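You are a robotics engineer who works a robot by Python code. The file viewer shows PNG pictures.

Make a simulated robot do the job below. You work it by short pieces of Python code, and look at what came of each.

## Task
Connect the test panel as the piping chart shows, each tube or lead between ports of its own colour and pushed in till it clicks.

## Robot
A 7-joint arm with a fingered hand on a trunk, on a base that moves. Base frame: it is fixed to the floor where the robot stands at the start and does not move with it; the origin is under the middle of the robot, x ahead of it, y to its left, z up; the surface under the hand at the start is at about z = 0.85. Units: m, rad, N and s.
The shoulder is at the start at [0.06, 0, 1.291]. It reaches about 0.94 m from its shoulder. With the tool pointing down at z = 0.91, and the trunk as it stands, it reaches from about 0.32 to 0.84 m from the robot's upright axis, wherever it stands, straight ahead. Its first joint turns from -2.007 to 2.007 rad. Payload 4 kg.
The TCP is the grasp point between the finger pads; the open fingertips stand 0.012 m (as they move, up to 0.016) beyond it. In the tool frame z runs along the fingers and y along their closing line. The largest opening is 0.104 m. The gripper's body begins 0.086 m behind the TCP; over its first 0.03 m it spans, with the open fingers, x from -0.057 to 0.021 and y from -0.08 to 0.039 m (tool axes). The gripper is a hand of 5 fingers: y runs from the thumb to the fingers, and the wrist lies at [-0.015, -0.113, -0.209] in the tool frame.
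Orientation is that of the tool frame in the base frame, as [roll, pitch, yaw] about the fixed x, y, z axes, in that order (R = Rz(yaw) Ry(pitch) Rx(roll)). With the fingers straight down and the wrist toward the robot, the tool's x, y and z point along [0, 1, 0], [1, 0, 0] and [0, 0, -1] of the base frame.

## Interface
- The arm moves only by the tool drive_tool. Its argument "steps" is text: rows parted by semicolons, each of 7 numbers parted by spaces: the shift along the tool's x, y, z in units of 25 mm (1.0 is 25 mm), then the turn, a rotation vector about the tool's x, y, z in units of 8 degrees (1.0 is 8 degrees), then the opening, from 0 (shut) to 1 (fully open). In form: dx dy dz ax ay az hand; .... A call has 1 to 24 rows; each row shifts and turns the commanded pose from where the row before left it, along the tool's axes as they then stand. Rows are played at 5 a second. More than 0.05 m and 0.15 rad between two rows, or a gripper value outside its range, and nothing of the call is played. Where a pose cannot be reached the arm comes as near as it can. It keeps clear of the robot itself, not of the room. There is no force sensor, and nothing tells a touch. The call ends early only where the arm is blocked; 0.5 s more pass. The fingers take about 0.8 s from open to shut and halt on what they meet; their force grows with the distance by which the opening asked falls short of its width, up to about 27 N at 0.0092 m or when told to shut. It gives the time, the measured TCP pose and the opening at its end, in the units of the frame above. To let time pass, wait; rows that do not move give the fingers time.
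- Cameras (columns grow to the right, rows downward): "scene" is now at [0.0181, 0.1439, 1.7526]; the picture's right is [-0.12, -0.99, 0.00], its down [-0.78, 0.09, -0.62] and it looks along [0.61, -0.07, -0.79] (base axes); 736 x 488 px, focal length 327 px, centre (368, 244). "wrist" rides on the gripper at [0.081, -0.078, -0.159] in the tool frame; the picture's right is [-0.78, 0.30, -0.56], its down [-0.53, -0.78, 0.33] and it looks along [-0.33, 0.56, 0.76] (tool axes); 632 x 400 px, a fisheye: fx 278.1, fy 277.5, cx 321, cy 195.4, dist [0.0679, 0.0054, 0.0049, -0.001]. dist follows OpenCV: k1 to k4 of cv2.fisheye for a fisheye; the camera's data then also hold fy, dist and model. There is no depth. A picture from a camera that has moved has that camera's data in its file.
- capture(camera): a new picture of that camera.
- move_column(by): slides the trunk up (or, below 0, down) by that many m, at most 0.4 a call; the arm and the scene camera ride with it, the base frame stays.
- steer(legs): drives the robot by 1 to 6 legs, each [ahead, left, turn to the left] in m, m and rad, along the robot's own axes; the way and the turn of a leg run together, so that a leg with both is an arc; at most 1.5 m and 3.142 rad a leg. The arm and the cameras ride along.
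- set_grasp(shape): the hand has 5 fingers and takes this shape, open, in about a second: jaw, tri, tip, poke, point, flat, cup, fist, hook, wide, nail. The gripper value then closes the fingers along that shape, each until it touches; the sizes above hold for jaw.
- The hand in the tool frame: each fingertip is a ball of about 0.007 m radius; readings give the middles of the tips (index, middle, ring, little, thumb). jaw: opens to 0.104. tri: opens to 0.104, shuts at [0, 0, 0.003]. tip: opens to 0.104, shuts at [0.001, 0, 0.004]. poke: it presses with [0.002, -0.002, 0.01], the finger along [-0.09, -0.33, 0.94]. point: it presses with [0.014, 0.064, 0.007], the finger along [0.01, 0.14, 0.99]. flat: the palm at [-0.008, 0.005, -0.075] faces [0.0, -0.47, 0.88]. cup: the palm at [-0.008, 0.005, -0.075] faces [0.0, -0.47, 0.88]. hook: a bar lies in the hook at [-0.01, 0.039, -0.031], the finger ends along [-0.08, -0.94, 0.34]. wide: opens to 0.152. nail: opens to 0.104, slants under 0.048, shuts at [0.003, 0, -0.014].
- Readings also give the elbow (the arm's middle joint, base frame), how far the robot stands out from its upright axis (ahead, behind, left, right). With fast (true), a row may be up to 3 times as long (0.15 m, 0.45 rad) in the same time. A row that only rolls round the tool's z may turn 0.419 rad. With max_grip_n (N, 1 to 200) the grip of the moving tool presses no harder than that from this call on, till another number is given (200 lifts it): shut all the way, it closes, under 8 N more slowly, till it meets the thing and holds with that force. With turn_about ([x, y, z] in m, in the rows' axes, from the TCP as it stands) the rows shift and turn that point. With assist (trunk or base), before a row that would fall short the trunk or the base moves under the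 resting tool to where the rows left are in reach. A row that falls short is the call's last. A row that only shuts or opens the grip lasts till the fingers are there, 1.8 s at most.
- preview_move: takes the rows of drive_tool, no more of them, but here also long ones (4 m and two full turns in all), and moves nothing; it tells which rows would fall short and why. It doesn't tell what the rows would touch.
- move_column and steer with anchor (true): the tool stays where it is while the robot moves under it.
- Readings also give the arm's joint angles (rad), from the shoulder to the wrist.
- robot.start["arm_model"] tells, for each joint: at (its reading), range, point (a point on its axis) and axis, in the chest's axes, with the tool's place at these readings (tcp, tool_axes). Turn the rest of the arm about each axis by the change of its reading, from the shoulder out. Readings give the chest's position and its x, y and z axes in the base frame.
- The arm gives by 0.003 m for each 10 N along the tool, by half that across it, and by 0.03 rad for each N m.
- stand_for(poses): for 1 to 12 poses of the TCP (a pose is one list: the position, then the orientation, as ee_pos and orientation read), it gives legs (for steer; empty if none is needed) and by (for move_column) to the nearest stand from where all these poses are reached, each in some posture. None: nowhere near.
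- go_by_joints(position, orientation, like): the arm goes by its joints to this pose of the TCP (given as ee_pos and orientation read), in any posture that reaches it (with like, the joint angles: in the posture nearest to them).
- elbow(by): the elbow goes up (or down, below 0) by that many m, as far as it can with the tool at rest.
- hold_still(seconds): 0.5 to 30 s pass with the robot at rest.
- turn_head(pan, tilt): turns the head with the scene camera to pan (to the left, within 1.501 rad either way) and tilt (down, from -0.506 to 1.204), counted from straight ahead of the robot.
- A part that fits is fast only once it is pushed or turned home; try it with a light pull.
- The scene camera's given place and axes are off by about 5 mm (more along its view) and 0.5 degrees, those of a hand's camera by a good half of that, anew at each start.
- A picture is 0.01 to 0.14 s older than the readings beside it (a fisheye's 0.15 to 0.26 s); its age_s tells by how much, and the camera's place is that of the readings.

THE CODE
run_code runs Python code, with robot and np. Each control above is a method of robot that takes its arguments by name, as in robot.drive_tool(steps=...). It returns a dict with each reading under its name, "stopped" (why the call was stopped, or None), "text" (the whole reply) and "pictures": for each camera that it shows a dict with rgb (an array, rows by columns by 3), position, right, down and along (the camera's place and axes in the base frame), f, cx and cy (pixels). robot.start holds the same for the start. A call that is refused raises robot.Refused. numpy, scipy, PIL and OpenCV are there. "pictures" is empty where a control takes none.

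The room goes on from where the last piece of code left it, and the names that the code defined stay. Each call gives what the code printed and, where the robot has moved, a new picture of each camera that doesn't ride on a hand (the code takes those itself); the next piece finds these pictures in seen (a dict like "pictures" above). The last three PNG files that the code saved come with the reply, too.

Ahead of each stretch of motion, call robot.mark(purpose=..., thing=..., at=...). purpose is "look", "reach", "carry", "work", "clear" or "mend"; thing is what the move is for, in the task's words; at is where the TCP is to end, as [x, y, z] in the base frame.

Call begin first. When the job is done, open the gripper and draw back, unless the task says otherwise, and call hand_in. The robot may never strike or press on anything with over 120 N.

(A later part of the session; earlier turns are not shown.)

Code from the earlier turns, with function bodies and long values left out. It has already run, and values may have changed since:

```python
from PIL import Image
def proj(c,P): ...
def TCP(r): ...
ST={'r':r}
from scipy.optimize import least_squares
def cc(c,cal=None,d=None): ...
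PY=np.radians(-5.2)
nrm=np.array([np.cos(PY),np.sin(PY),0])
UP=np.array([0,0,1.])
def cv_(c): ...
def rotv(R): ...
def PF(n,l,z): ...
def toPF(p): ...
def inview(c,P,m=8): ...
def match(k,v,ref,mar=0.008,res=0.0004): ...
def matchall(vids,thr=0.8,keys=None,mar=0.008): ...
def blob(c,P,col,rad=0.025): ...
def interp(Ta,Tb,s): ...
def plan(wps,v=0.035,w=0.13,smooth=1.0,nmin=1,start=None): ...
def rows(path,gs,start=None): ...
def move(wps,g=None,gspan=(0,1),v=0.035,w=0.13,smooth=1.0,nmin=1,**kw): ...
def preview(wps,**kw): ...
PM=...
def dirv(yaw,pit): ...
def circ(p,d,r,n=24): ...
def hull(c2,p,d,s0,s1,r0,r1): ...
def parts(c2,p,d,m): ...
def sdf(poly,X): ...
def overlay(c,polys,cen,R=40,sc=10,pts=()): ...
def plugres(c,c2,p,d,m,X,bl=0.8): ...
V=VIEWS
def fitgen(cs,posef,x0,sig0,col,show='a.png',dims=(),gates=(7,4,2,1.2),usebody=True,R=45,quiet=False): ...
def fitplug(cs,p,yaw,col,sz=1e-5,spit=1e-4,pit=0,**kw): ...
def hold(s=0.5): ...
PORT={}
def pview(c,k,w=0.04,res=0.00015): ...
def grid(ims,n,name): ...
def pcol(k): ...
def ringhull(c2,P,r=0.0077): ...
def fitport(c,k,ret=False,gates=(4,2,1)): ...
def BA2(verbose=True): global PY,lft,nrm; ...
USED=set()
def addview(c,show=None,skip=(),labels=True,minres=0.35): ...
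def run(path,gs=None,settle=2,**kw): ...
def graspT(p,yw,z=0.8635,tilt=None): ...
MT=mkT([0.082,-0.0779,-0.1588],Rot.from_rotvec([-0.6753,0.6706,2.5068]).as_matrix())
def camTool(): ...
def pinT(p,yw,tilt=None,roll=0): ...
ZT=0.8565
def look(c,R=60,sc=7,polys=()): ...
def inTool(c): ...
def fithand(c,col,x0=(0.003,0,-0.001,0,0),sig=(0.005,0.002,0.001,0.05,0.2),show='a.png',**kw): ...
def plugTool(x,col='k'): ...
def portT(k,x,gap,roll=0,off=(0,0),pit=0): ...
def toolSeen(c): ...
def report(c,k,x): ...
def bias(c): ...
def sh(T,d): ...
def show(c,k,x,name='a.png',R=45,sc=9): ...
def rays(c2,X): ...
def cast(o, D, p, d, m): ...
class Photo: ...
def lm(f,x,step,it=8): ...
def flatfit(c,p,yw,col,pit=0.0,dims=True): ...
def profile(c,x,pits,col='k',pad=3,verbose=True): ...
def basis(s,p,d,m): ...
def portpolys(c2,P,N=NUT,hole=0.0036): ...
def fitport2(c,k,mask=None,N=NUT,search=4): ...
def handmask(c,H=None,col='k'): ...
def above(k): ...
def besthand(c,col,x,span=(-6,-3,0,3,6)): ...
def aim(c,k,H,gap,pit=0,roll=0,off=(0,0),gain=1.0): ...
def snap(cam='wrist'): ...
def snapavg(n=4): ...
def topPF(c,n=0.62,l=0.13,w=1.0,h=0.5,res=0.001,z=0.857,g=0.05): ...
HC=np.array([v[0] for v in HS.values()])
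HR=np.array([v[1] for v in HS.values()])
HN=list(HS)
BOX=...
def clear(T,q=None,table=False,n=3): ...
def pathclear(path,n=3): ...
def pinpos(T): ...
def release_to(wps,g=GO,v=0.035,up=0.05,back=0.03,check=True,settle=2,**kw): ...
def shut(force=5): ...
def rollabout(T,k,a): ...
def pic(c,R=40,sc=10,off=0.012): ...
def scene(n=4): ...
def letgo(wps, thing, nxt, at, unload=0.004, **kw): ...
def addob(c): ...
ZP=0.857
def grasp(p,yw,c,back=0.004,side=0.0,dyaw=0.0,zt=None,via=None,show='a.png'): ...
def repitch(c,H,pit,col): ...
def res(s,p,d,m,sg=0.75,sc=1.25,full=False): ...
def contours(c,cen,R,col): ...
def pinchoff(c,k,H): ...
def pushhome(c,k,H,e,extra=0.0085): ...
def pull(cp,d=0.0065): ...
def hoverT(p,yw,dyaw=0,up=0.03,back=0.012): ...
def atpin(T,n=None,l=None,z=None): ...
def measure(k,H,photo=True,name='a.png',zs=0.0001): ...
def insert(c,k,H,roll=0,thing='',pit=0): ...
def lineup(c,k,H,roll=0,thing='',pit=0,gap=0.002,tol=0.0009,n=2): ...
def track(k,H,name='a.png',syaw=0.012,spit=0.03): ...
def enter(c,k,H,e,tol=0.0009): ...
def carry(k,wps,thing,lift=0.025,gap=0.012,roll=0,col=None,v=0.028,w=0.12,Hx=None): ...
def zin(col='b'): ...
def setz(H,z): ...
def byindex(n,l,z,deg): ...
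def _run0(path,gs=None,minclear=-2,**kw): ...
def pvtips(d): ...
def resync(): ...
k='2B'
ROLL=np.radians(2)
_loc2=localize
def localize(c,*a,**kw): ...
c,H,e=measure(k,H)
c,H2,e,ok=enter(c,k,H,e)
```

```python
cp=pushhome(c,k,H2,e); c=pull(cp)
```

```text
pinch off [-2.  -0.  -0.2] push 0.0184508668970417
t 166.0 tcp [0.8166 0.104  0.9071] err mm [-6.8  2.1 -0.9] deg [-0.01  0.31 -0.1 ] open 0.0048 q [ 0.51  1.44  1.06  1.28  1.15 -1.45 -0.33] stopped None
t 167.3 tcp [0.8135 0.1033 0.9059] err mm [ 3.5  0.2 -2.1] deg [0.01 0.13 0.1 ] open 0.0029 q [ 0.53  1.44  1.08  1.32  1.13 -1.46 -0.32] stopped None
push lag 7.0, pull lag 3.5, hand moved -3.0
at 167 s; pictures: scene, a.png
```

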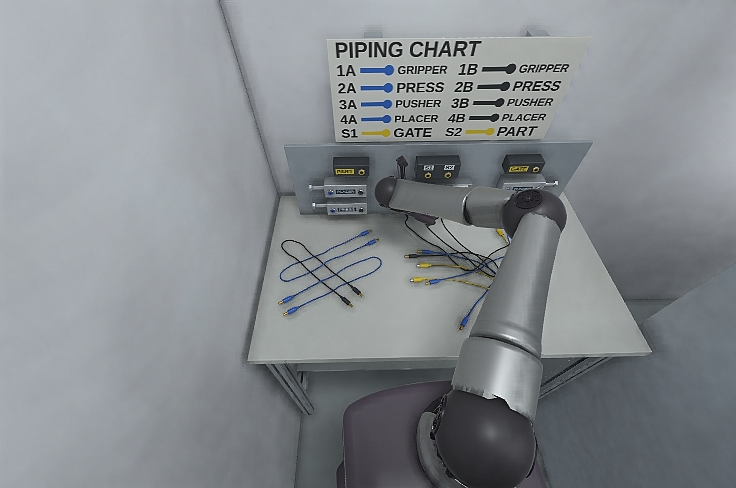

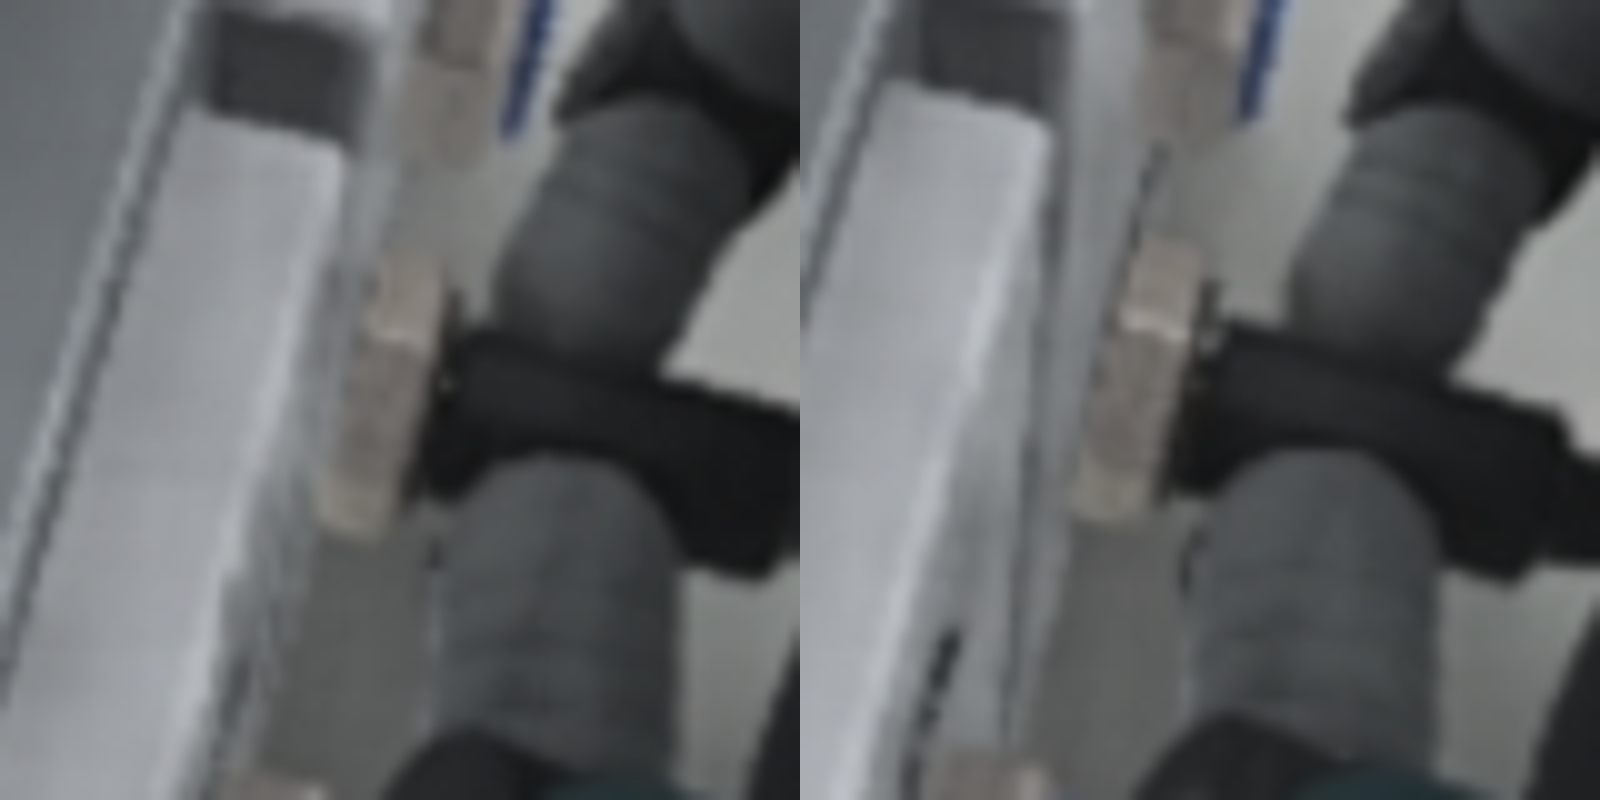

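```python
USED.add('2B')
cc_=[v for v in V if v['cam']=='wrist' and v['id']>=70 and 'd' in v and inview(v,PF(0.765,0.355,ZP),20) and np.linalg.norm(v['position']-PF(0.765,0.355,ZP))<0.22];print([v['id'] for v in cc_])
p,yw,_=fitplug(cc_[-2:],PF(0.765,0.355,ZP),PY+np.radians(-63),'b',gates=(10,6,3,2,1.2));print(toPF(p),np.degrees(yw-PY))
p2,yw2,_=fitplug(cc_[-2:],PF(0.729,0.338,ZP),PY+np.radians(-63),'b',gates=(10,6,3,2,1.2));print(toPF(p2),np.degrees(yw2-PY))
for dy in (0,5,10,15,20,25):
    Tg=pinT(np.r_[p[:2],ZT]-0.004*dirv(yw,0),yw+np.radians(dy));print(dy,clear(Tg),clear(sh(Tg,0.02*UP),n=1))
```

```text
[76, 77]
plug [0.7956 0.2878 0.857 ] yaw -66.1 pitch -0.0 sd mm [0.06 0.08 0.01] deg [0.3 0. ] [(74, 172), (73, 167)]
[0.7671 0.3569 0.857 ] -61.0039997005868
plug [0.7565 0.2706 0.857 ] yaw -67.0 pitch -0.0 sd mm [0.05 0.07 0.01] deg [0.2 0. ] [(81, 185), (79, 183)]
[0.7296 0.3363 0.857 ] -61.89362117409744
0 [(-27, 'rodL', 'w3'), (-21, 'PLAC', 'w2'), (-6, 'PART', 'cam')] [(-26, 'PART', 'cam')]
5 [(-15, 'rodL', 'w3'), (-10, 'PLAC', 'w2'), (-6, 'PART', 'cam')] [(-26, 'PART', 'cam')]
10 [(-6, 'PART', 'cam'), (-2, 'rodL', 'w3'), (-1, 'PLAC', 'cam')] [(-26, 'PART', 'cam')]
15 [(-6, 'PART', 'cam'), (-1, 'PLAC', 'cam'), (11, 'rodL', 'w3')] [(-26, 'PART', 'cam')]
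20 [(-6, 'PART', 'cam'), (-1, 'PLAC', 'cam'), (20, 'PRES', 'tMCP')] [(-25, 'PART', 'cam')]
25 [(-6, 'PART', 'cam'), (-1, 'PLAC', 'cam'), (24, 'PRES', 'tMCP')] [(-19, 'PART', 'cam')]
at 167 s; pictures: a.png
```

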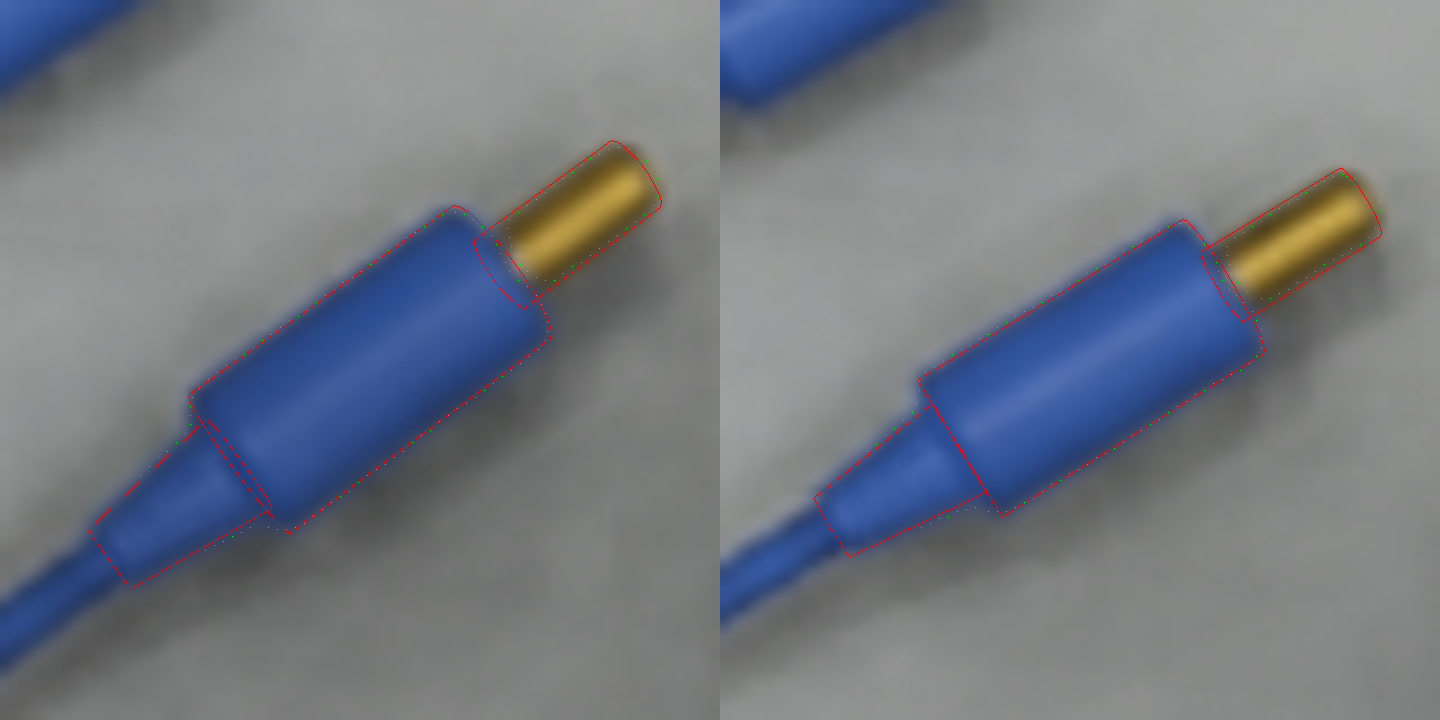

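```python
print(BOX)
def onplug(T,q,yq,m=PM['t']):
    # least gap (mm) between the hand's spheres and a lying plug
    P=HC@T[:3,:3].T+T[:3,3];d=dirv(yq,0);q=np.r_[q[:2],0.85+m['rb']];s=np.clip((P-q)@d,-m['hb'],m['hb']);g=np.linalg.norm(P-q-s[:,None]*d,axis=1)-HR-m['rb'];i=g.argmin();return round(g[i]*1000,1),HN[i]
for dy in (0,5,10,15,20):
    Tg=pinT(np.r_[p2[:2],ZT]-0.004*dirv(yw2,0)-0.004*dirv(yw2+np.pi/2,0),yw2+np.radians(dy));print(dy,clear(Tg),clear(sh(Tg,0.02*UP),n=1),onplug(Tg,p,yw))
Th=hoverT(p2,yw2,np.radians(12),up=0.025,back=0.004);Th=sh(Th,-0.006*nrm)
Tb=sh(ST['cmd'],-0.05*nrm+0.04*UP)
W=[atpin(interp(Tb,Th,0.55),0.715,0.27,0.95),atpin(Th,z=0.9),Th];print(preview([Tb]+W),pathclear(plan([Tb]+W)))
```

```text
{'board': (0.873, 1, -0.285, 0.585, 0.8, 1.13), 'chart': (0.858, 1, -0.115, 0.42, 1.125, 1.39), 'valve': (0.8135, 1, 0.05, 0.253, 0.895, 1.008), 'vbase': (0.822, 1, 0.038, 0.265, 0.893, 1.012), 'S': (0.8135, 1, 0.095, 0.21, 1.036, 1.09), 'GATE': (0.8135, 1, -0.137, -0.038, 1.047, 1.087), 'PART': (0.8135, 1, 0.342, 0.441, 1.047, 1.087), 'PUSH': (0.8135, 1, -0.171, -0.047, 0.971, 1.012), 'GRIP': (0.8135, 1, -0.171, -0.047, 0.896, 0.937), 'PLAC': (0.8135, 1, 0.35, 0.474, 0.971, 1.012), 'PRES': (0.8135, 1, 0.35, 0.474, 0.896, 0.937), 'rodR': (0.83, 0.86, -0.22, -0.17, 0.905, 1.003), 'rodL': (0.83, 0.86, 0.474, 0.525, 0.905, 1.003), 'wall': (-1, 2, 0.64, 2, 0, 3)}
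0 [(-6, 'PLAC', 'w3'), (2, 'PART', 'cam'), (9, 'rodL', 'w3')] [(-4, 'PART', 'cam')] (np.float64(-0.2), 'tIP')
5 [(5, 'PART', 'cam'), (8, 'PLAC', 'cam'), (22, 'rodL', 'w3')] [(0, 'PART', 'cam')] (np.float64(0.2), 'tIP')
10 [(9, 'PART', 'cam'), (11, 'PLAC', 'cam'), (36, 'rodL', 'w3')] [(4, 'PART', 'cam')] (np.float64(1.1), 'tIP')
15 [(13, 'PART', 'cam'), (15, 'PLAC', 'cam'), (49, 'rodL', 'w3')] [(9, 'PART', 'cam')] (np.float64(2.6), 'tIP')
20 [(18, 'PART', 'cam'), (20, 'PLAC', 'cam'), (60, 'PRES', 'tMCP')] [(15, 'PART', 'cam')] (np.float64(4.6), 'tIP')
every row is in reach
fingertips at the last pose, as now bent (base frame): [[0.741, 0.272, 0.881], [0.73, 0.305, 0.915], [0.722, 0.321, 0.912], [0.716, 0.333, 0.91], [0.756, 0.285, 0.882]] [(10, 'plug3B', 'iDIP', 0), (11, 'PART', 'cam', 8), (11, 'plug1B', 'tIP', 0)]
at 167 s; pictures: scene
```

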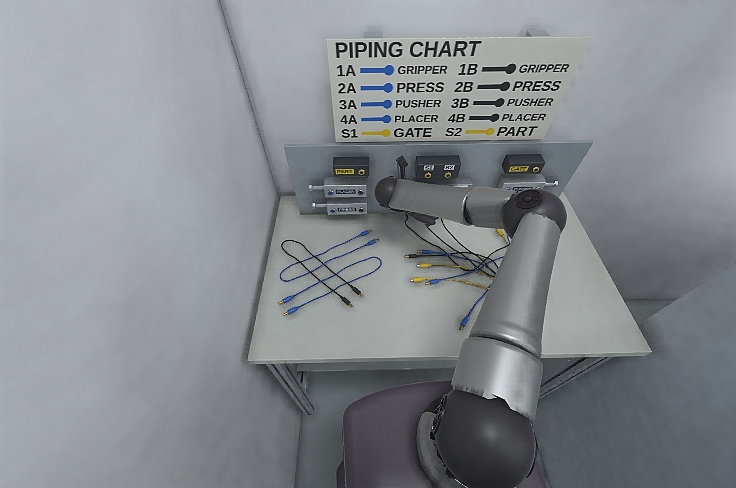

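```python
DY=np.radians(14)
Th=sh(hoverT(p2,yw2,DY,up=0.022,back=0.002),-0.005*nrm)
W=[atpin(interp(Tb,Th,0.55),0.715,0.27,0.95),atpin(Th,z=0.9),Th]
letgo(W,'black tube at 2B','blue tube for 2A-PRESS',pinT(p2,yw2+DY)[:3,3],up=0.04,back=0.05)
c=snapavg(3);localize(c)
p,yw,_=fitplug([c],p2,yw2,'b',gates=(10,6,3,2,1.2));print(toPF(p),np.degrees(yw-PY))
Image.fromarray(c['rgb']).resize((1264,800),Image.LANCZOS).save('b.png')
```

```text
clear [(11, 'PART', 'cam', 8), (11, 'plug3B', 'iDIP', 0), (12, 'plug1B', 'tIP', 0)] 10
t 168.7 tcp [0.8125 0.1028 0.9067] err mm [-1.5  0.  -1.3] deg [ 0.18  0.21 -0.11] open 0.0214 q [ 0.52  1.44  1.08  1.31  1.13 -1.46 -0.32] stopped None
t 172.1 tcp [0.751  0.2722 0.8654] err mm [-0.9  0.2  0. ] deg [-0.03 -0.19  0.1 ] open 0.0238 q [-0.08  1.59  0.93  0.74  1.68 -1.85  0.28] stopped None
loc [-0.2  1.4 -0.8 -0.   0.3  0.7] {'1A': [0.1, -0.1], '2A': [0.1, -0.0], 'PLACb': [-0.1, 0.5], 'PRESb': [-0.0, -0.4]}
plug [0.756  0.2701 0.857 ] yaw -66.3 pitch 0.0 sd mm [0.08 0.12 0.01] deg [0.3 0. ] [(75, 139)]
[0.7292 0.3358 0.857 ] -61.25765754261404
at 172 s; pictures: scene, a.png, b.png
```

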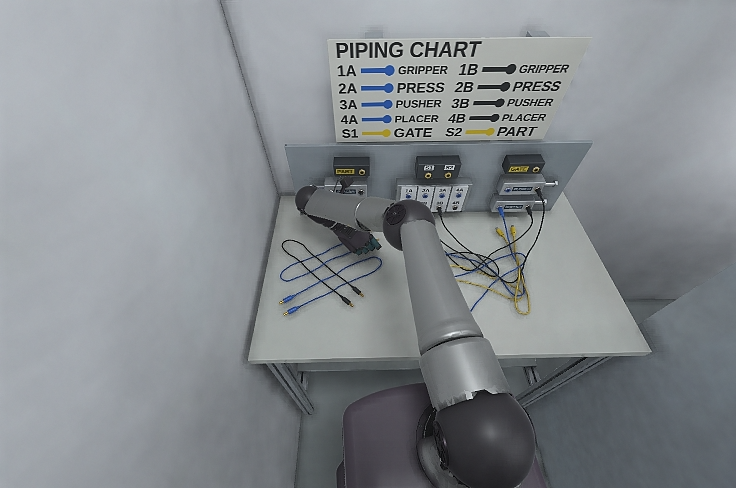

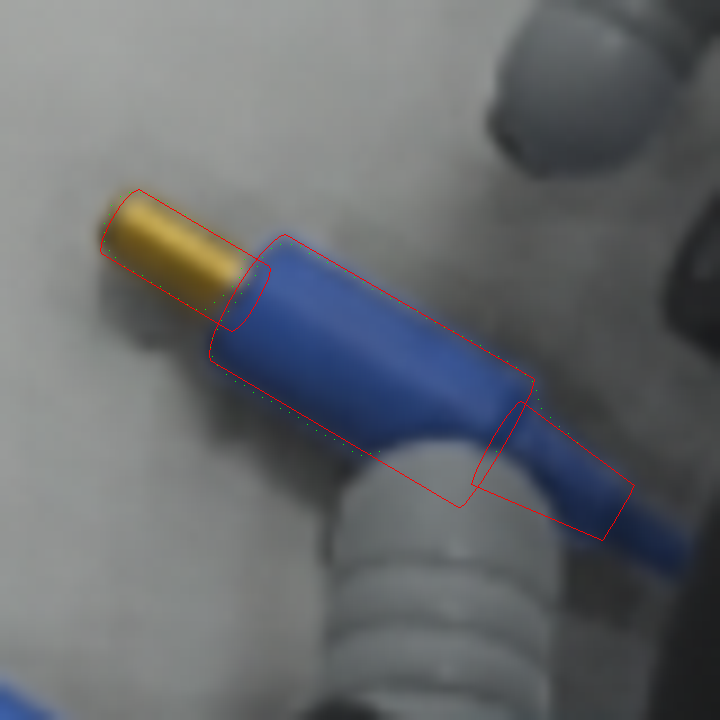

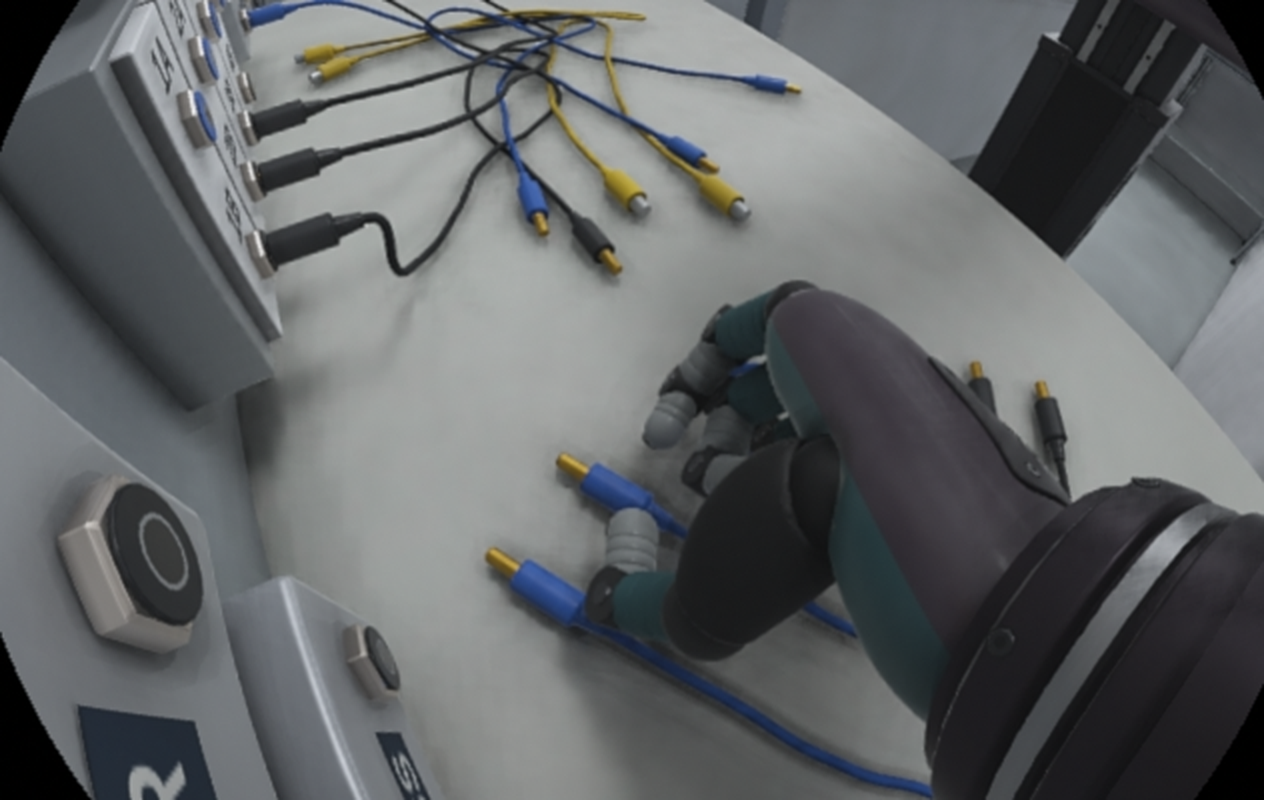

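```python
Tg,c1=grasp(p,yw,c,dyaw=np.radians(10),side=-0.002,via=0.012*UP,show='b.png')
```

```text
clear [(6, 'PART', 'cam', 1), (12, 'PLAC', 'cam', 3), (37, 'rodL', 'w3', 3)]
t 173.1 tcp [0.7522 0.266  0.8447] err mm [-1.3  1.1  1.3] deg [-0.13 -0.05 -0.01] open 0.0243 q [-0.1   1.65  0.92  0.64  1.69 -1.85  0.27] stopped None
pinch z 0.8578 [0.0017, 0.0189, -0.0138] [0.0019, -0.0196, -0.0149]
at 173 s; pictures: scene, b.png
```

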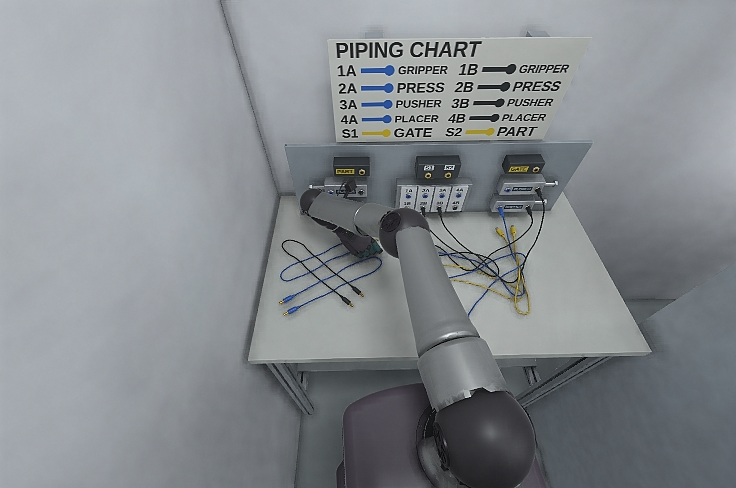

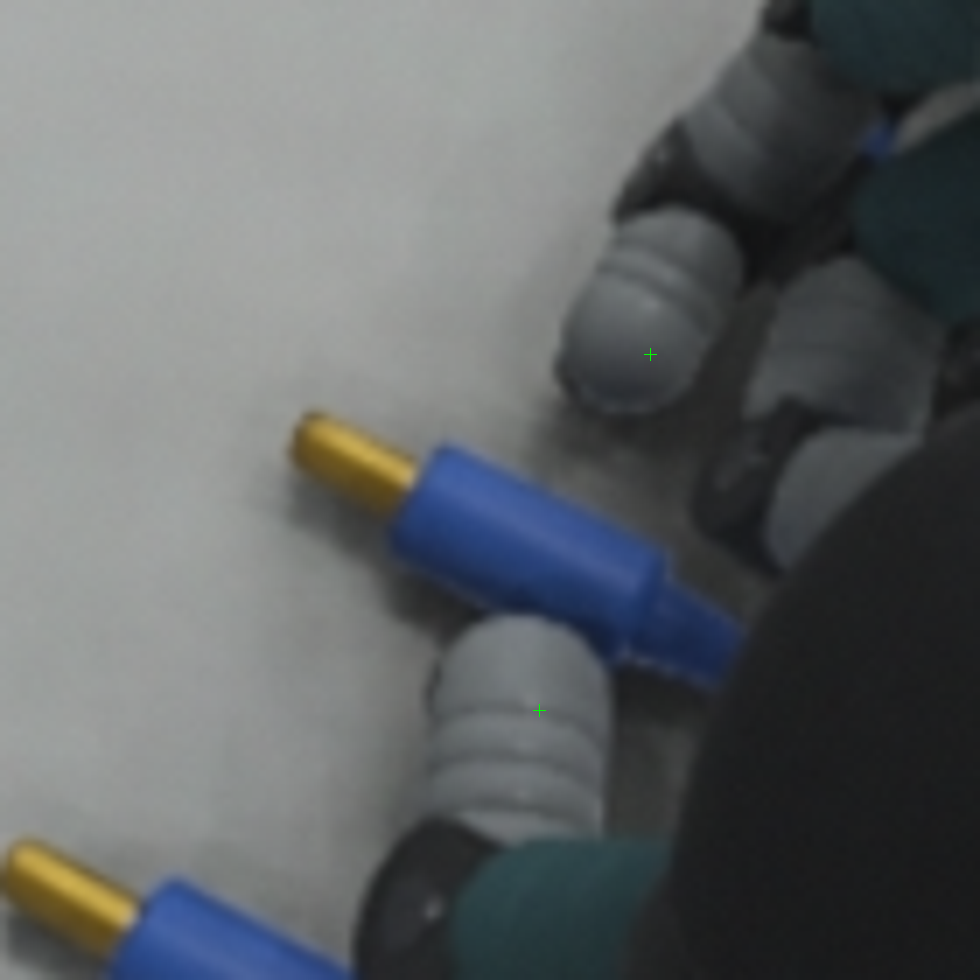

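```python
def carry(k,wps,thing,lift=0.025,gap=0.012,roll=0,v=0.028,w=0.12,Hx=None,dry=False,force=10):
    col=pcol(k);H=np.array([0.0038,0.0017,zin(col),np.radians(4),np.radians(4)]) if Hx is None else Hx
    Tg=ST['cmd'];Tq=portT(k,H,gap,roll=roll);print('end clear',clear(portT(k,H,-0.016,roll=roll)))
    W=[atpin(interp(Tg,Tq,s) if np.isscalar(s) else s,n,l,z) for s,n,l,z in wps]+[sh(Tq,-0.018*nrm+0.003*UP),Tq]
    path=plan([sh(Tg,lift*UP if np.isscalar(lift) else lift)],v=0.012)[:-1];path+=plan(W,v=v,w=w,smooth=1.0,start=path[-1]);print(pathclear(path),len(path))
    pv=path if len(path)<=24 else [path[i] for i in np.unique(np.linspace(0,len(path)-1,24).round().astype(int))]
    t=robot.preview_move(steps='; '.join(rows(pv,[ST['g']]*len(pv))))['text'];print(t.split('fingertips')[0])
    if dry:return path
    assert 'every row is in reach' in t
    robot.mark(purpose='carry',thing=thing,at=Tq[:3,3].tolist())
    run(path,max_grip_n=force)
    return measure(k,H)
shut()
c=snapavg(3);H=fithand(c,'b',x0=(0.004,0.001,zin(),np.radians(-8),0),sig=(0.005,0.003,0.0001,0.2,0.003),show=None,gates=(6,3,2,1.2));H[2]=zin();H[4]=np.radians(3)
k='PRESa';ROLL=np.radians(8)
c,H,e=carry(k,[(0.4,0.712,0.365,0.905),(0.9,0.725,0.435,0.922)],'blue tube to PRESS',lift=0.022*UP-0.008*nrm,roll=ROLL,Hx=H)
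Image.fromarray(c['rgb']).resize((1264,800),Image.LANCZOS).save('b.png')
```

```text
t 173.9 tcp [0.752  0.2657 0.8433] err mm [-1.5  0.8 -0.1] deg [-0.15 -0.13  0.14] open 0.0104 q [-0.1   1.65  0.92  0.64  1.69 -1.85  0.27] stopped None
[0.004, 0.0101, -0.014] [0.0027, -0.0149, -0.0146]
in hand mm [ 4.1 -0.7 -1.4] yaw,pitch [-9.4  0. ] sd [0.1 0.1 0.1] [0.3 0.2] tip [27.7 -4.6 -1.3] [(87, 142)] tips [[1.7, -10.6, 1.0], [0.3, 14.4, 0.9]]
end clear [(6, 'PRES', 'iDIP'), (20, 'PLAC', 'iMCP'), (33, 'rodL', 'tIP')]
[(9, 'PART', 'cam', 0), (15, 'PLAC', 'cam', 0), (34, 'PRES', 'iDIP', 14)] 15
every row is in reach

t 177.6 tcp [0.8099 0.3877 0.9034] err mm [-1.2  1.2 -1. ] deg [-0.12  0.07 -0.07] open 0.0075 q [-0.    1.38  0.94  1.18  1.37 -1.36 -0.21] stopped None
in hand mm [ 4.5  0.6 -1.4] yaw,pitch [-2.3  7.6] sd [0.2 0.1 0.1] [1.9 4. ] tip [28.2 -0.3  1.8] [(93, 154)] tips [[0.7, -9.9, 0.3], [1.0, 12.8, 1.6]]
photo {2: 9.0, 5: 2.0, 8: 0.0, 11: 32.0, 14: 66.0} -> mm [ 4.5  0.7 -1.4] yaw,pitch [-3.2  5.8]
loc [-0.3 -0.7 -0.2  1.3  1.2  0.3] {'PLACa': [-0.5, -0.3], 'PRESa': [0.2, 0.0]}
tip rel. port (n,l,z) mm [-13.4   4.6   1.3] dir yaw,pitch [5.8 3.5] seen-cmd [-1.4  0.7 -0.3] [-0.15  0.15 -0.03]
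at 178 s; pictures: scene, a.png, b.png
```

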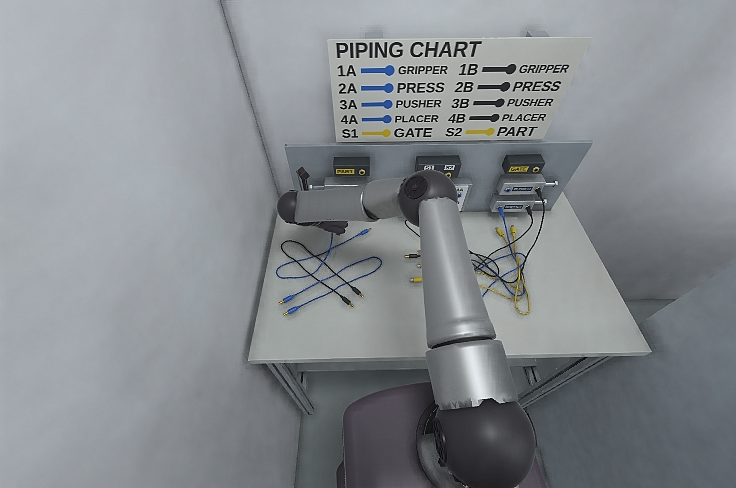

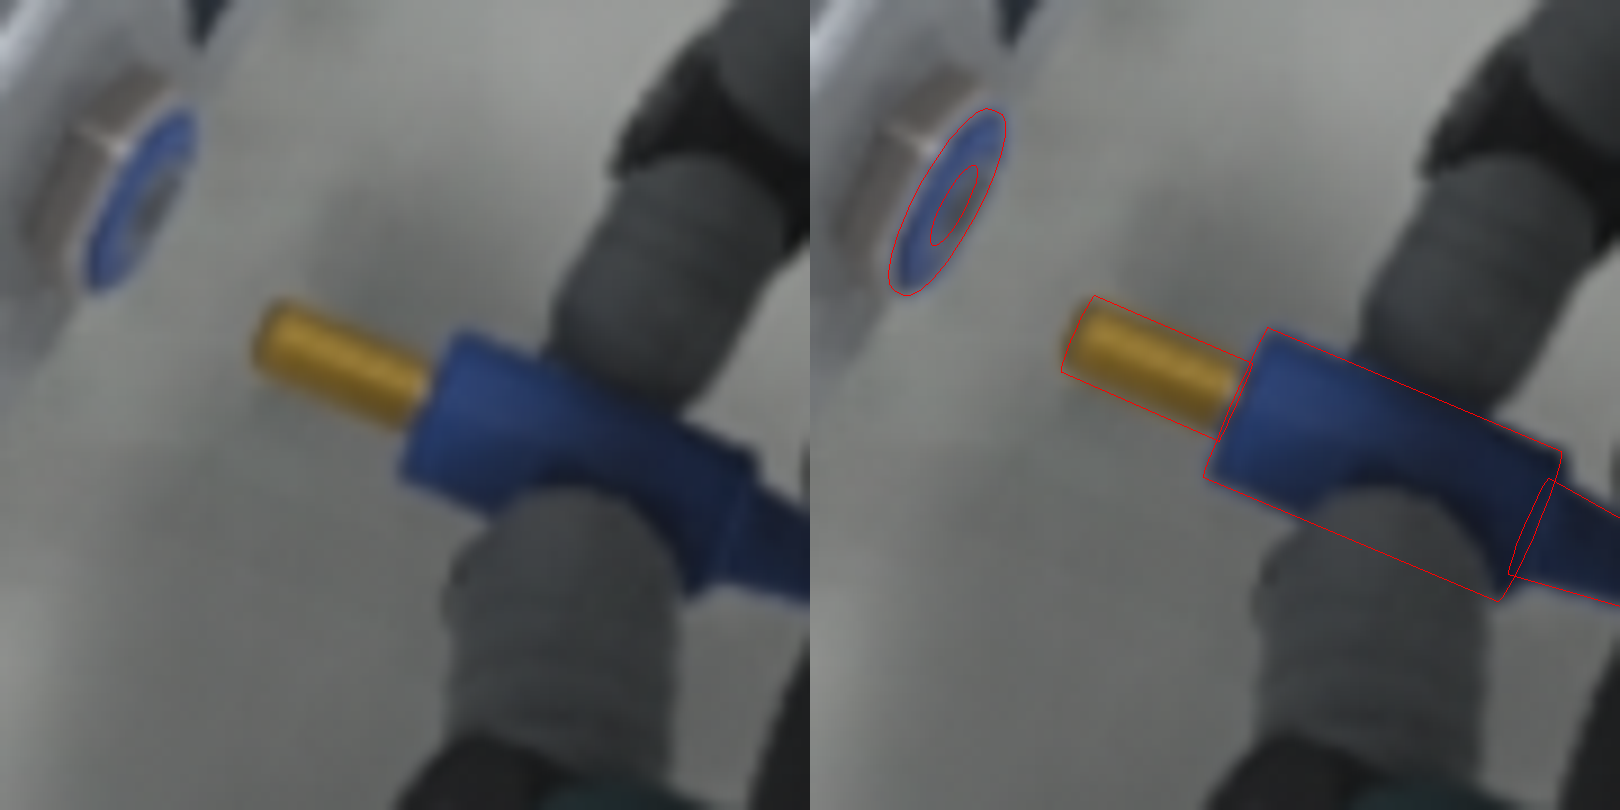

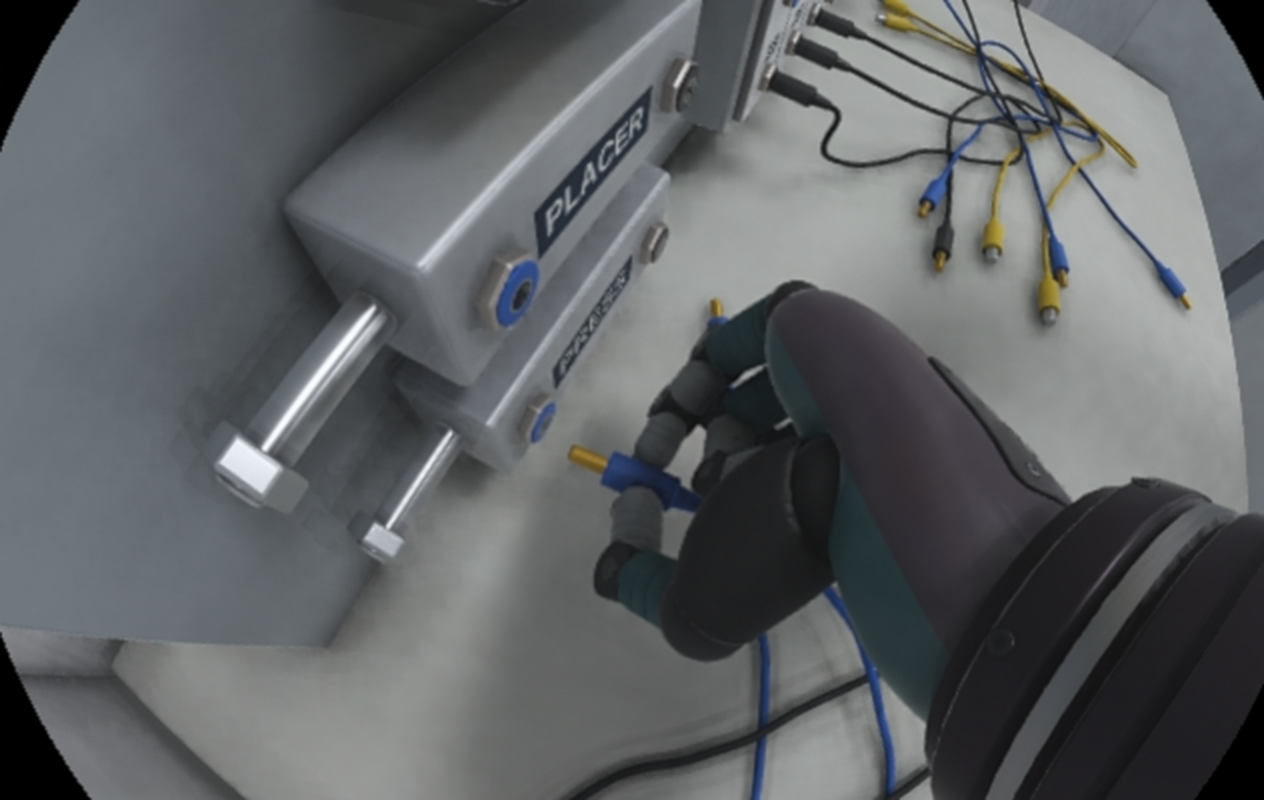

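```python
old={k_:PORT[k_].copy() for k_ in PORT}
use=[v for v in V if v['id']>=70 and v['cam']=='wrist' and 'ob' in v and any(o[0][:4] in('PRES','PLAC') for o in v['ob'])]
print([(v['id'],[o[0] for o in v['ob']]) for v in use])
localize(c,H,'b')
for v in use:addob(v)
BA2()
print({k_:np.round(toPF(PORT[k_]-old[k_])*1000,1).tolist() for k_ in PORT})
localize(c,H,'b',only=[k]+above(k));e=report(c,k,H)
```

```text
[(70, ['1A', '2A', '3A', '4A', 'PLACa', 'PLACb', 'PRESb']), (76, ['2B', '3A', 'PRESa', 'PRESb']), (77, ['2A', '2B', '3A', 'PRESa', 'PRESb']), (86, ['1A', '2A', 'PLACb', 'PRESb']), (89, ['PLACa', 'PRESa'])]
loc [-0.6 -1.   0.7 -1.2  1.2  1.5] {'PLACa': [-0.3, -0.6], 'PLACb': [-0.1, 0.3], 'PRESa': [0.4, -0.1], 'PRESb': [0.1, 0.5]}
wrist [ 0.0006  0.0011  0.003  -0.0048  0.0055  0.004 ] [0.0004 0.0007 0.001  0.0011 0.001  0.001 ] yaw -4.9288957208582955
 view 40 9 rms 0.17 [-1.1 -0.8 -0.4 -0.4  0.2  4.5]
 view 70 7 rms 0.16 [ 0.2 -0.8  0.5  1.4 -0.4  2.5]
 view 76 4 rms 0.07 [ 0.4  0.2  0.5 -1.1  0.4  1.8]
 view 77 5 rms 0.09 [-0.3  0.5 -0.6 -0.4 -0.6 -0.3]
 view 86 4 rms 0.08 [ 0.1  0.6 -0.2  0.7 -0.6 -0.5]
 view 89 4 rms 0.15 [ 0.1 -0.1  0.  -0.8  1.   0.3]
{'1A': [0.8092, 0.2239, 0.9709], '1B': [0.8094, 0.224, 0.918], '4B': [0.8091, 0.074, 0.918], 'S1': [0.81, 0.1769, 1.0497], 'GRIPa': [0.8093, -0.067, 0.9149], 'GRIPb': [0.8092, -0.1548, 0.9149], 'PUSHb': [0.8092, -0.1548, 0.9898], 'PRESa': [0.8093, 0.453, 0.9149], 'GATE': [0.8099, -0.1198, 1.0645], 'PART': [0.81, 0.3601, 1.0645]}
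{'1A': [-1.1, -0.6, -0.6], '1B': [-1.1, -0.4, -0.1], '2A': [-1.0, -0.6, -0.5], '2B': [-0.9, -0.6, 0.0], '3A': [-0.7, -0.5, -0.4], '3B': [-0.8, -0.4, -0.0], '4A': [-0.7, -0.3, -0.4], '4B': [-0.8, -0.3, -0.1], 'S1': [-0.1, -0.5, -1.2], 'S2': [0.0, -0.5, -1.2], 'GATE': [0.6, -1.7, -1.1], 'PART': [-0.5, -0.3, -1.1], 'PUSHa': [-0.4, -0.5, -0.8], 'PUSHb': [-0.2, -0.9, -0.9], 'GRIPa': [-0.3, -0.4, -1.0], 'GRIPb': [-0.2, -0.9, -1.1], 'PLACa': [-1.9, 0.3, -0.9], 'PLACb': [-1.5, -0.4, -0.8], 'PRESa': [-1.5, 0.3, -1.1], 'PRESb': [-1.4, -0.3, -1.1]}
loc [ 0.1  0.   0.  -0.   1.2  0.5] {'PLACa': [-0.1, -0.1], 'PRESa': [0.1, 0.1]}
tip rel. port (n,l,z) mm [-12.7   4.7   1.9] dir yaw,pitch [5.6 3.5] seen-cmd [-2.2  1.2 -0.9] [-0.08  0.18 -0.04]
at 178 s; pictures: none, as the robot has not moved
```

```python
c,H,e=measure(k,H)
c,H,e=lineup(c,k,H,ROLL,'blue tube to PRESS',gap=0.002)
```

```text
in hand mm [ 3.8  0.7 -1.4] yaw,pitch [-2.2  7.7] sd [0.2 0.1 0.1] [1.6 3.6] tip [27.4 -0.2  1.8] [(93, 154)] tips [[0.7, -9.9, 0.3], [1.0, 12.8, 1.6]]
photo {2: 9.0, 5: 0.0, 8: 0.0, 11: 32.0, 14: 68.0} -> mm [ 3.7  0.9 -1.4] yaw,pitch [-3.1  5.8]
loc [ 0.1  0.   0.  -0.1  1.2  0.5] {'PLACa': [-0.1, -0.1], 'PRESa': [0.1, 0.1]}
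tip rel. port (n,l,z) mm [-13.5   4.7   1.9] dir yaw,pitch [5.7 3.5] seen-cmd [-2.2  1.2 -0.9] [-0.08  0.17 -0.04]
clear [(9, 'PRES', 'iDIP'), (22, 'PLAC', 'iMCP'), (29, 'rodL', 'tIP')]
t 179.1 tcp [0.8194 0.3842 0.9028] err mm [ 0.1  0.9 -1.1] deg [-0.23  0.04 -0.1 ] open 0.0074 q [-0.05  1.42  0.96  1.02  1.46 -1.43 -0.28] stopped None
in hand mm [ 3.5  0.7 -1.4] yaw,pitch [-3.   7.9] sd [0.2 0.1 0.1] [1.1 2.4] tip [27.2 -0.5  1.9] [(88, 153)] tips [[0.7, -9.9, 0.3], [1.0, 12.8, 1.6]]
photo {2: 18.0, 5: 5.0, 8: 0.0, 11: 26.0, 14: 54.0} -> mm [ 3.7  0.8 -1.4] yaw,pitch [-3.2  6.5]
loc [ 0.3 -0.7  0.1  0.8  0.9  2.3] {'PLACa': [1.4, -0.2], 'PRESa': [-0.1, 0.1]}
tip rel. port (n,l,z) mm [-3.3 -0.1  0.4] dir yaw,pitch [-0.3  0.7] seen-cmd [-1.3  1.1 -0.8] [-0.11  0.04 -0.03]
at 179 s; pictures: scene, a.png
```

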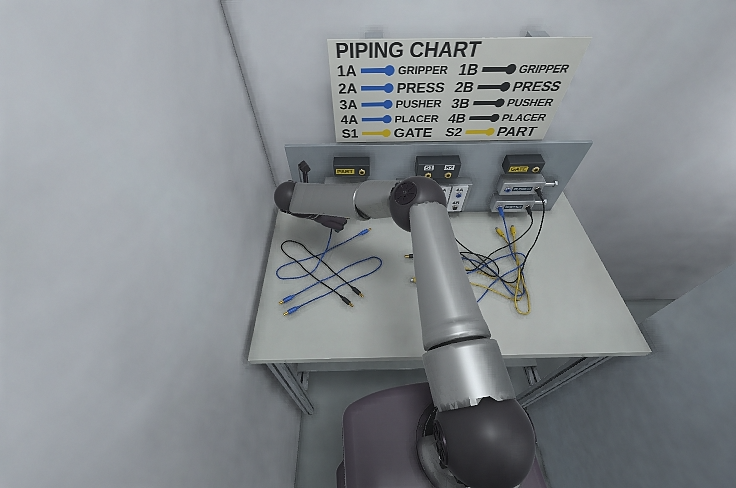

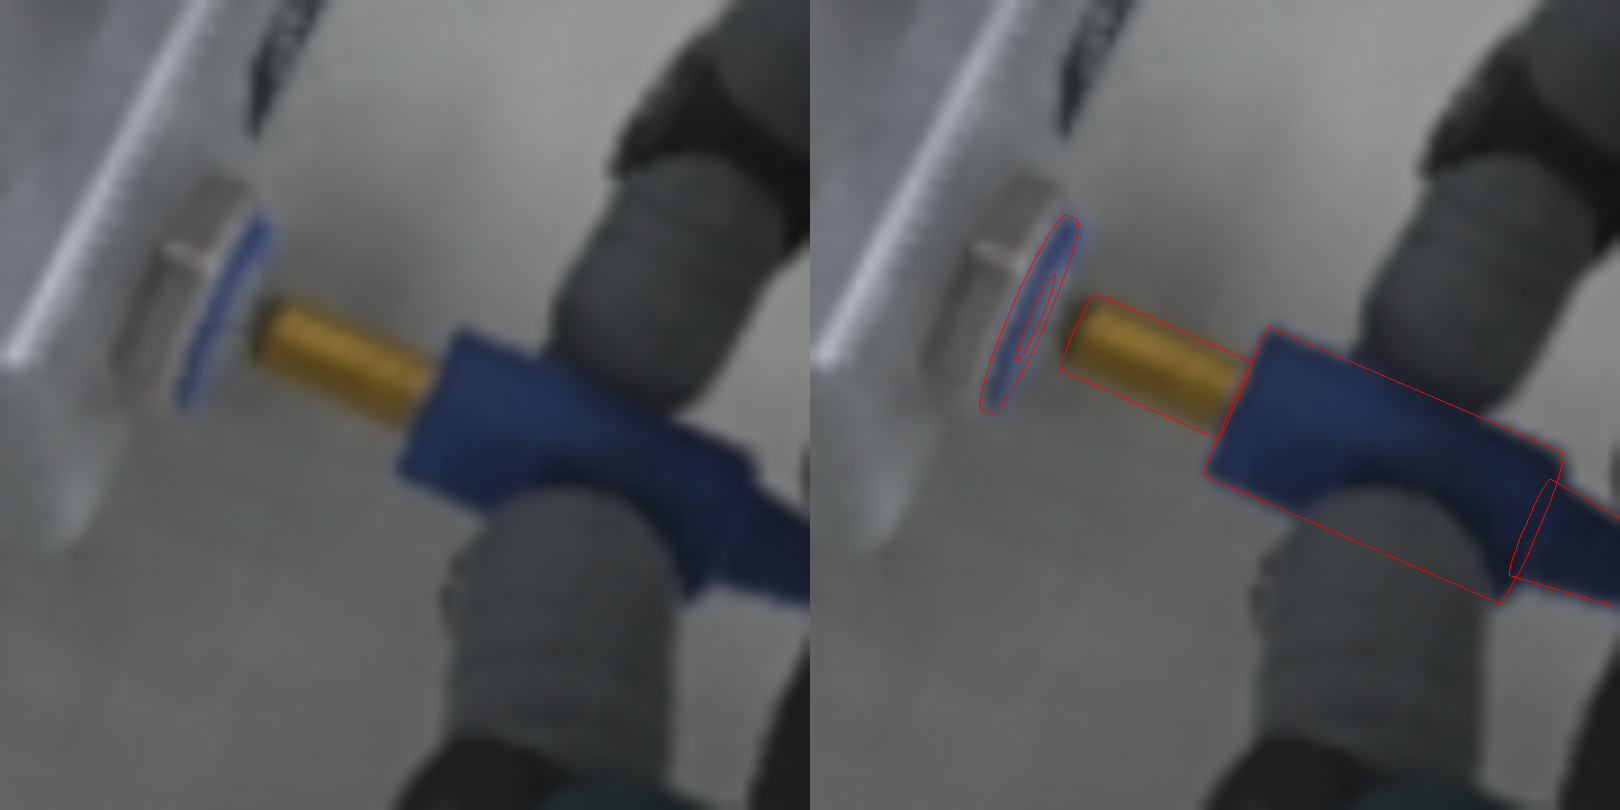

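```python
c,H2,e,ok=enter(c,k,H,e);print(ok)
```

```text
t 181.1 tcp [0.8247 0.3832 0.9036] err mm [-1.4  0.4 -0.1] deg [-0.23  0.04 -0.1 ] open 0.0055 q [-0.06  1.43  0.96  0.98  1.46 -1.43 -0.3 ] stopped None
in hand mm [ 1.9  2.3 -1.4] yaw,pitch [-5.1  6.5] sd [0.1 0.1 0.1] [0.4 0.2] tip [25.6  0.2  1.3] [(56, 129)] tips [[1.4, -9.7, -0.2], [-0.5, 13.0, 1.3]]
loc [ 0.3 -0.5 -0.2  2.7 -0.4  1.5] {'PLACa': [3.7, 0.5], 'PRESa': [-0.1, -1.3]}
tip rel. port (n,l,z) mm [ 2.7 -0.1  0.2] dir yaw,pitch [-2.2  0.6] seen-cmd [-0.1  0.6 -1.1] [-0.23 -0.13 -0.03]
True
at 181 s; pictures: scene, b.png
```

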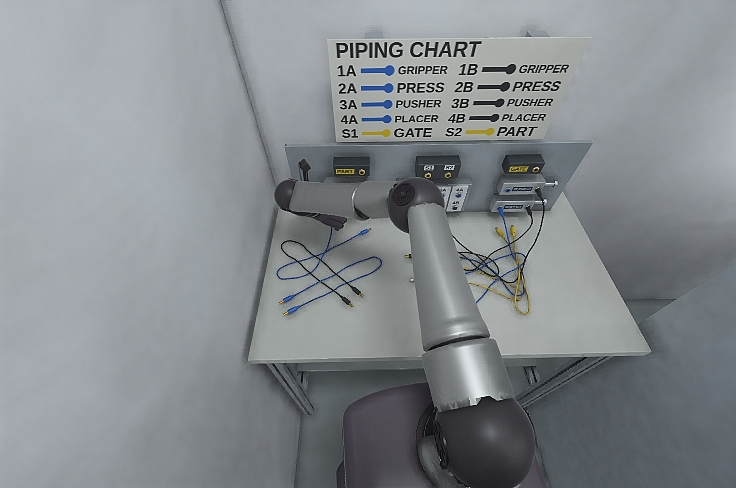

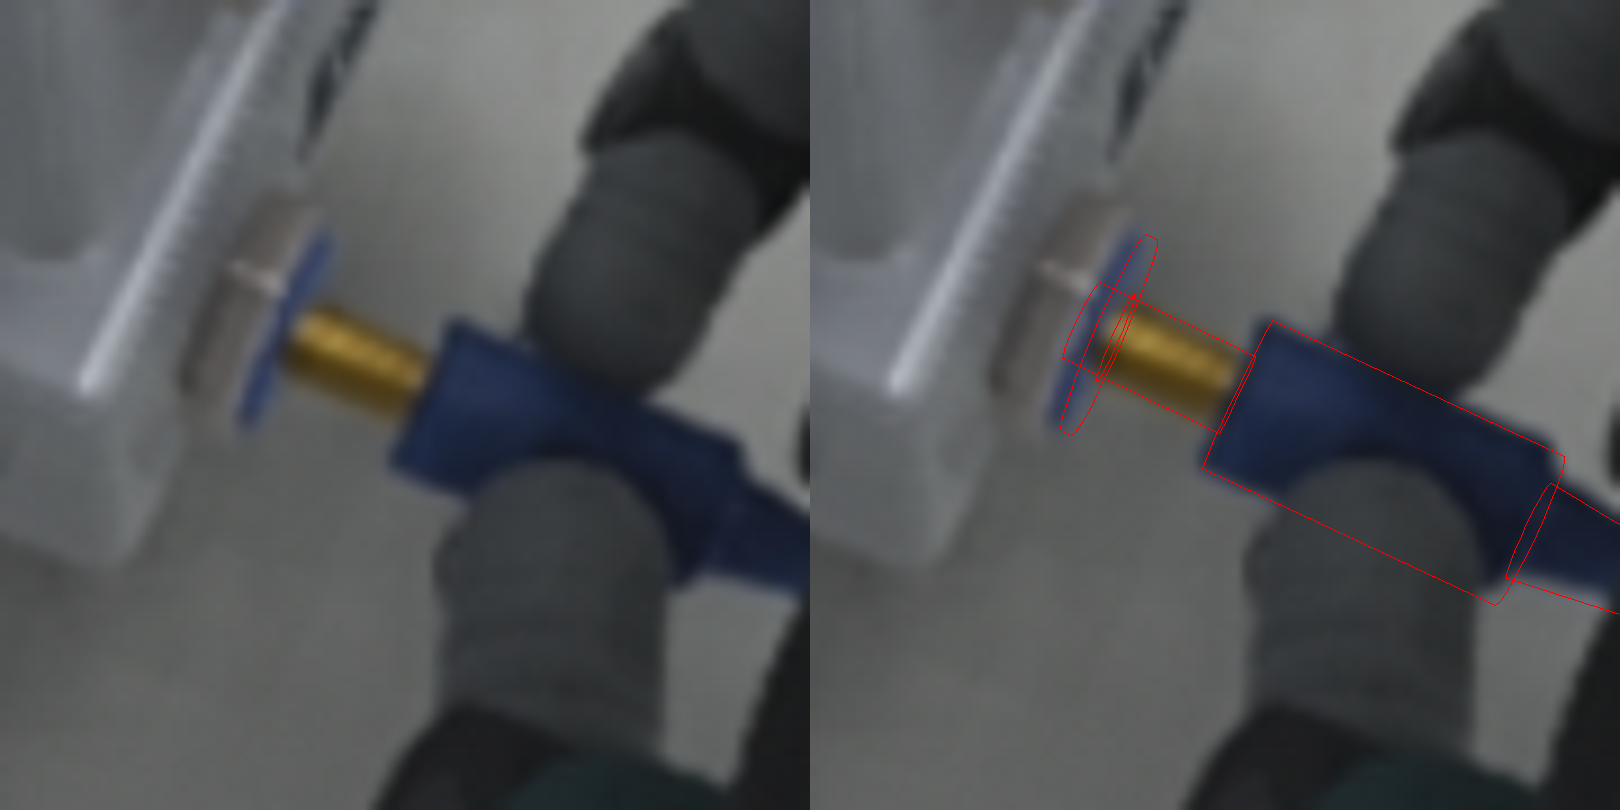

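```python
e[0]=0.0022
cp=pushhome(c,k,H2,e); c=pull(cp)
```

```text
pinch off [-2.   0.9 -0.1] push 0.0187
t 183.6 tcp [0.8361 0.3817 0.9035] err mm [-8.5  1.3 -0.2] deg [-0.16  0.26 -0.07] open 0.0046 q [-0.08  1.45  0.96  0.91  1.46 -1.42 -0.35] stopped None
t 185.3 tcp [0.8324 0.3829 0.9043] err mm [2.8 1.2 0.6] deg [-0.14 -0.03 -0.22] open 0.0025 q [-0.06  1.44  0.96  0.96  1.46 -1.43 -0.31] stopped None
push lag 8.6, pull lag 2.7, hand moved -3.8
at 185 s; pictures: scene, a.png
```

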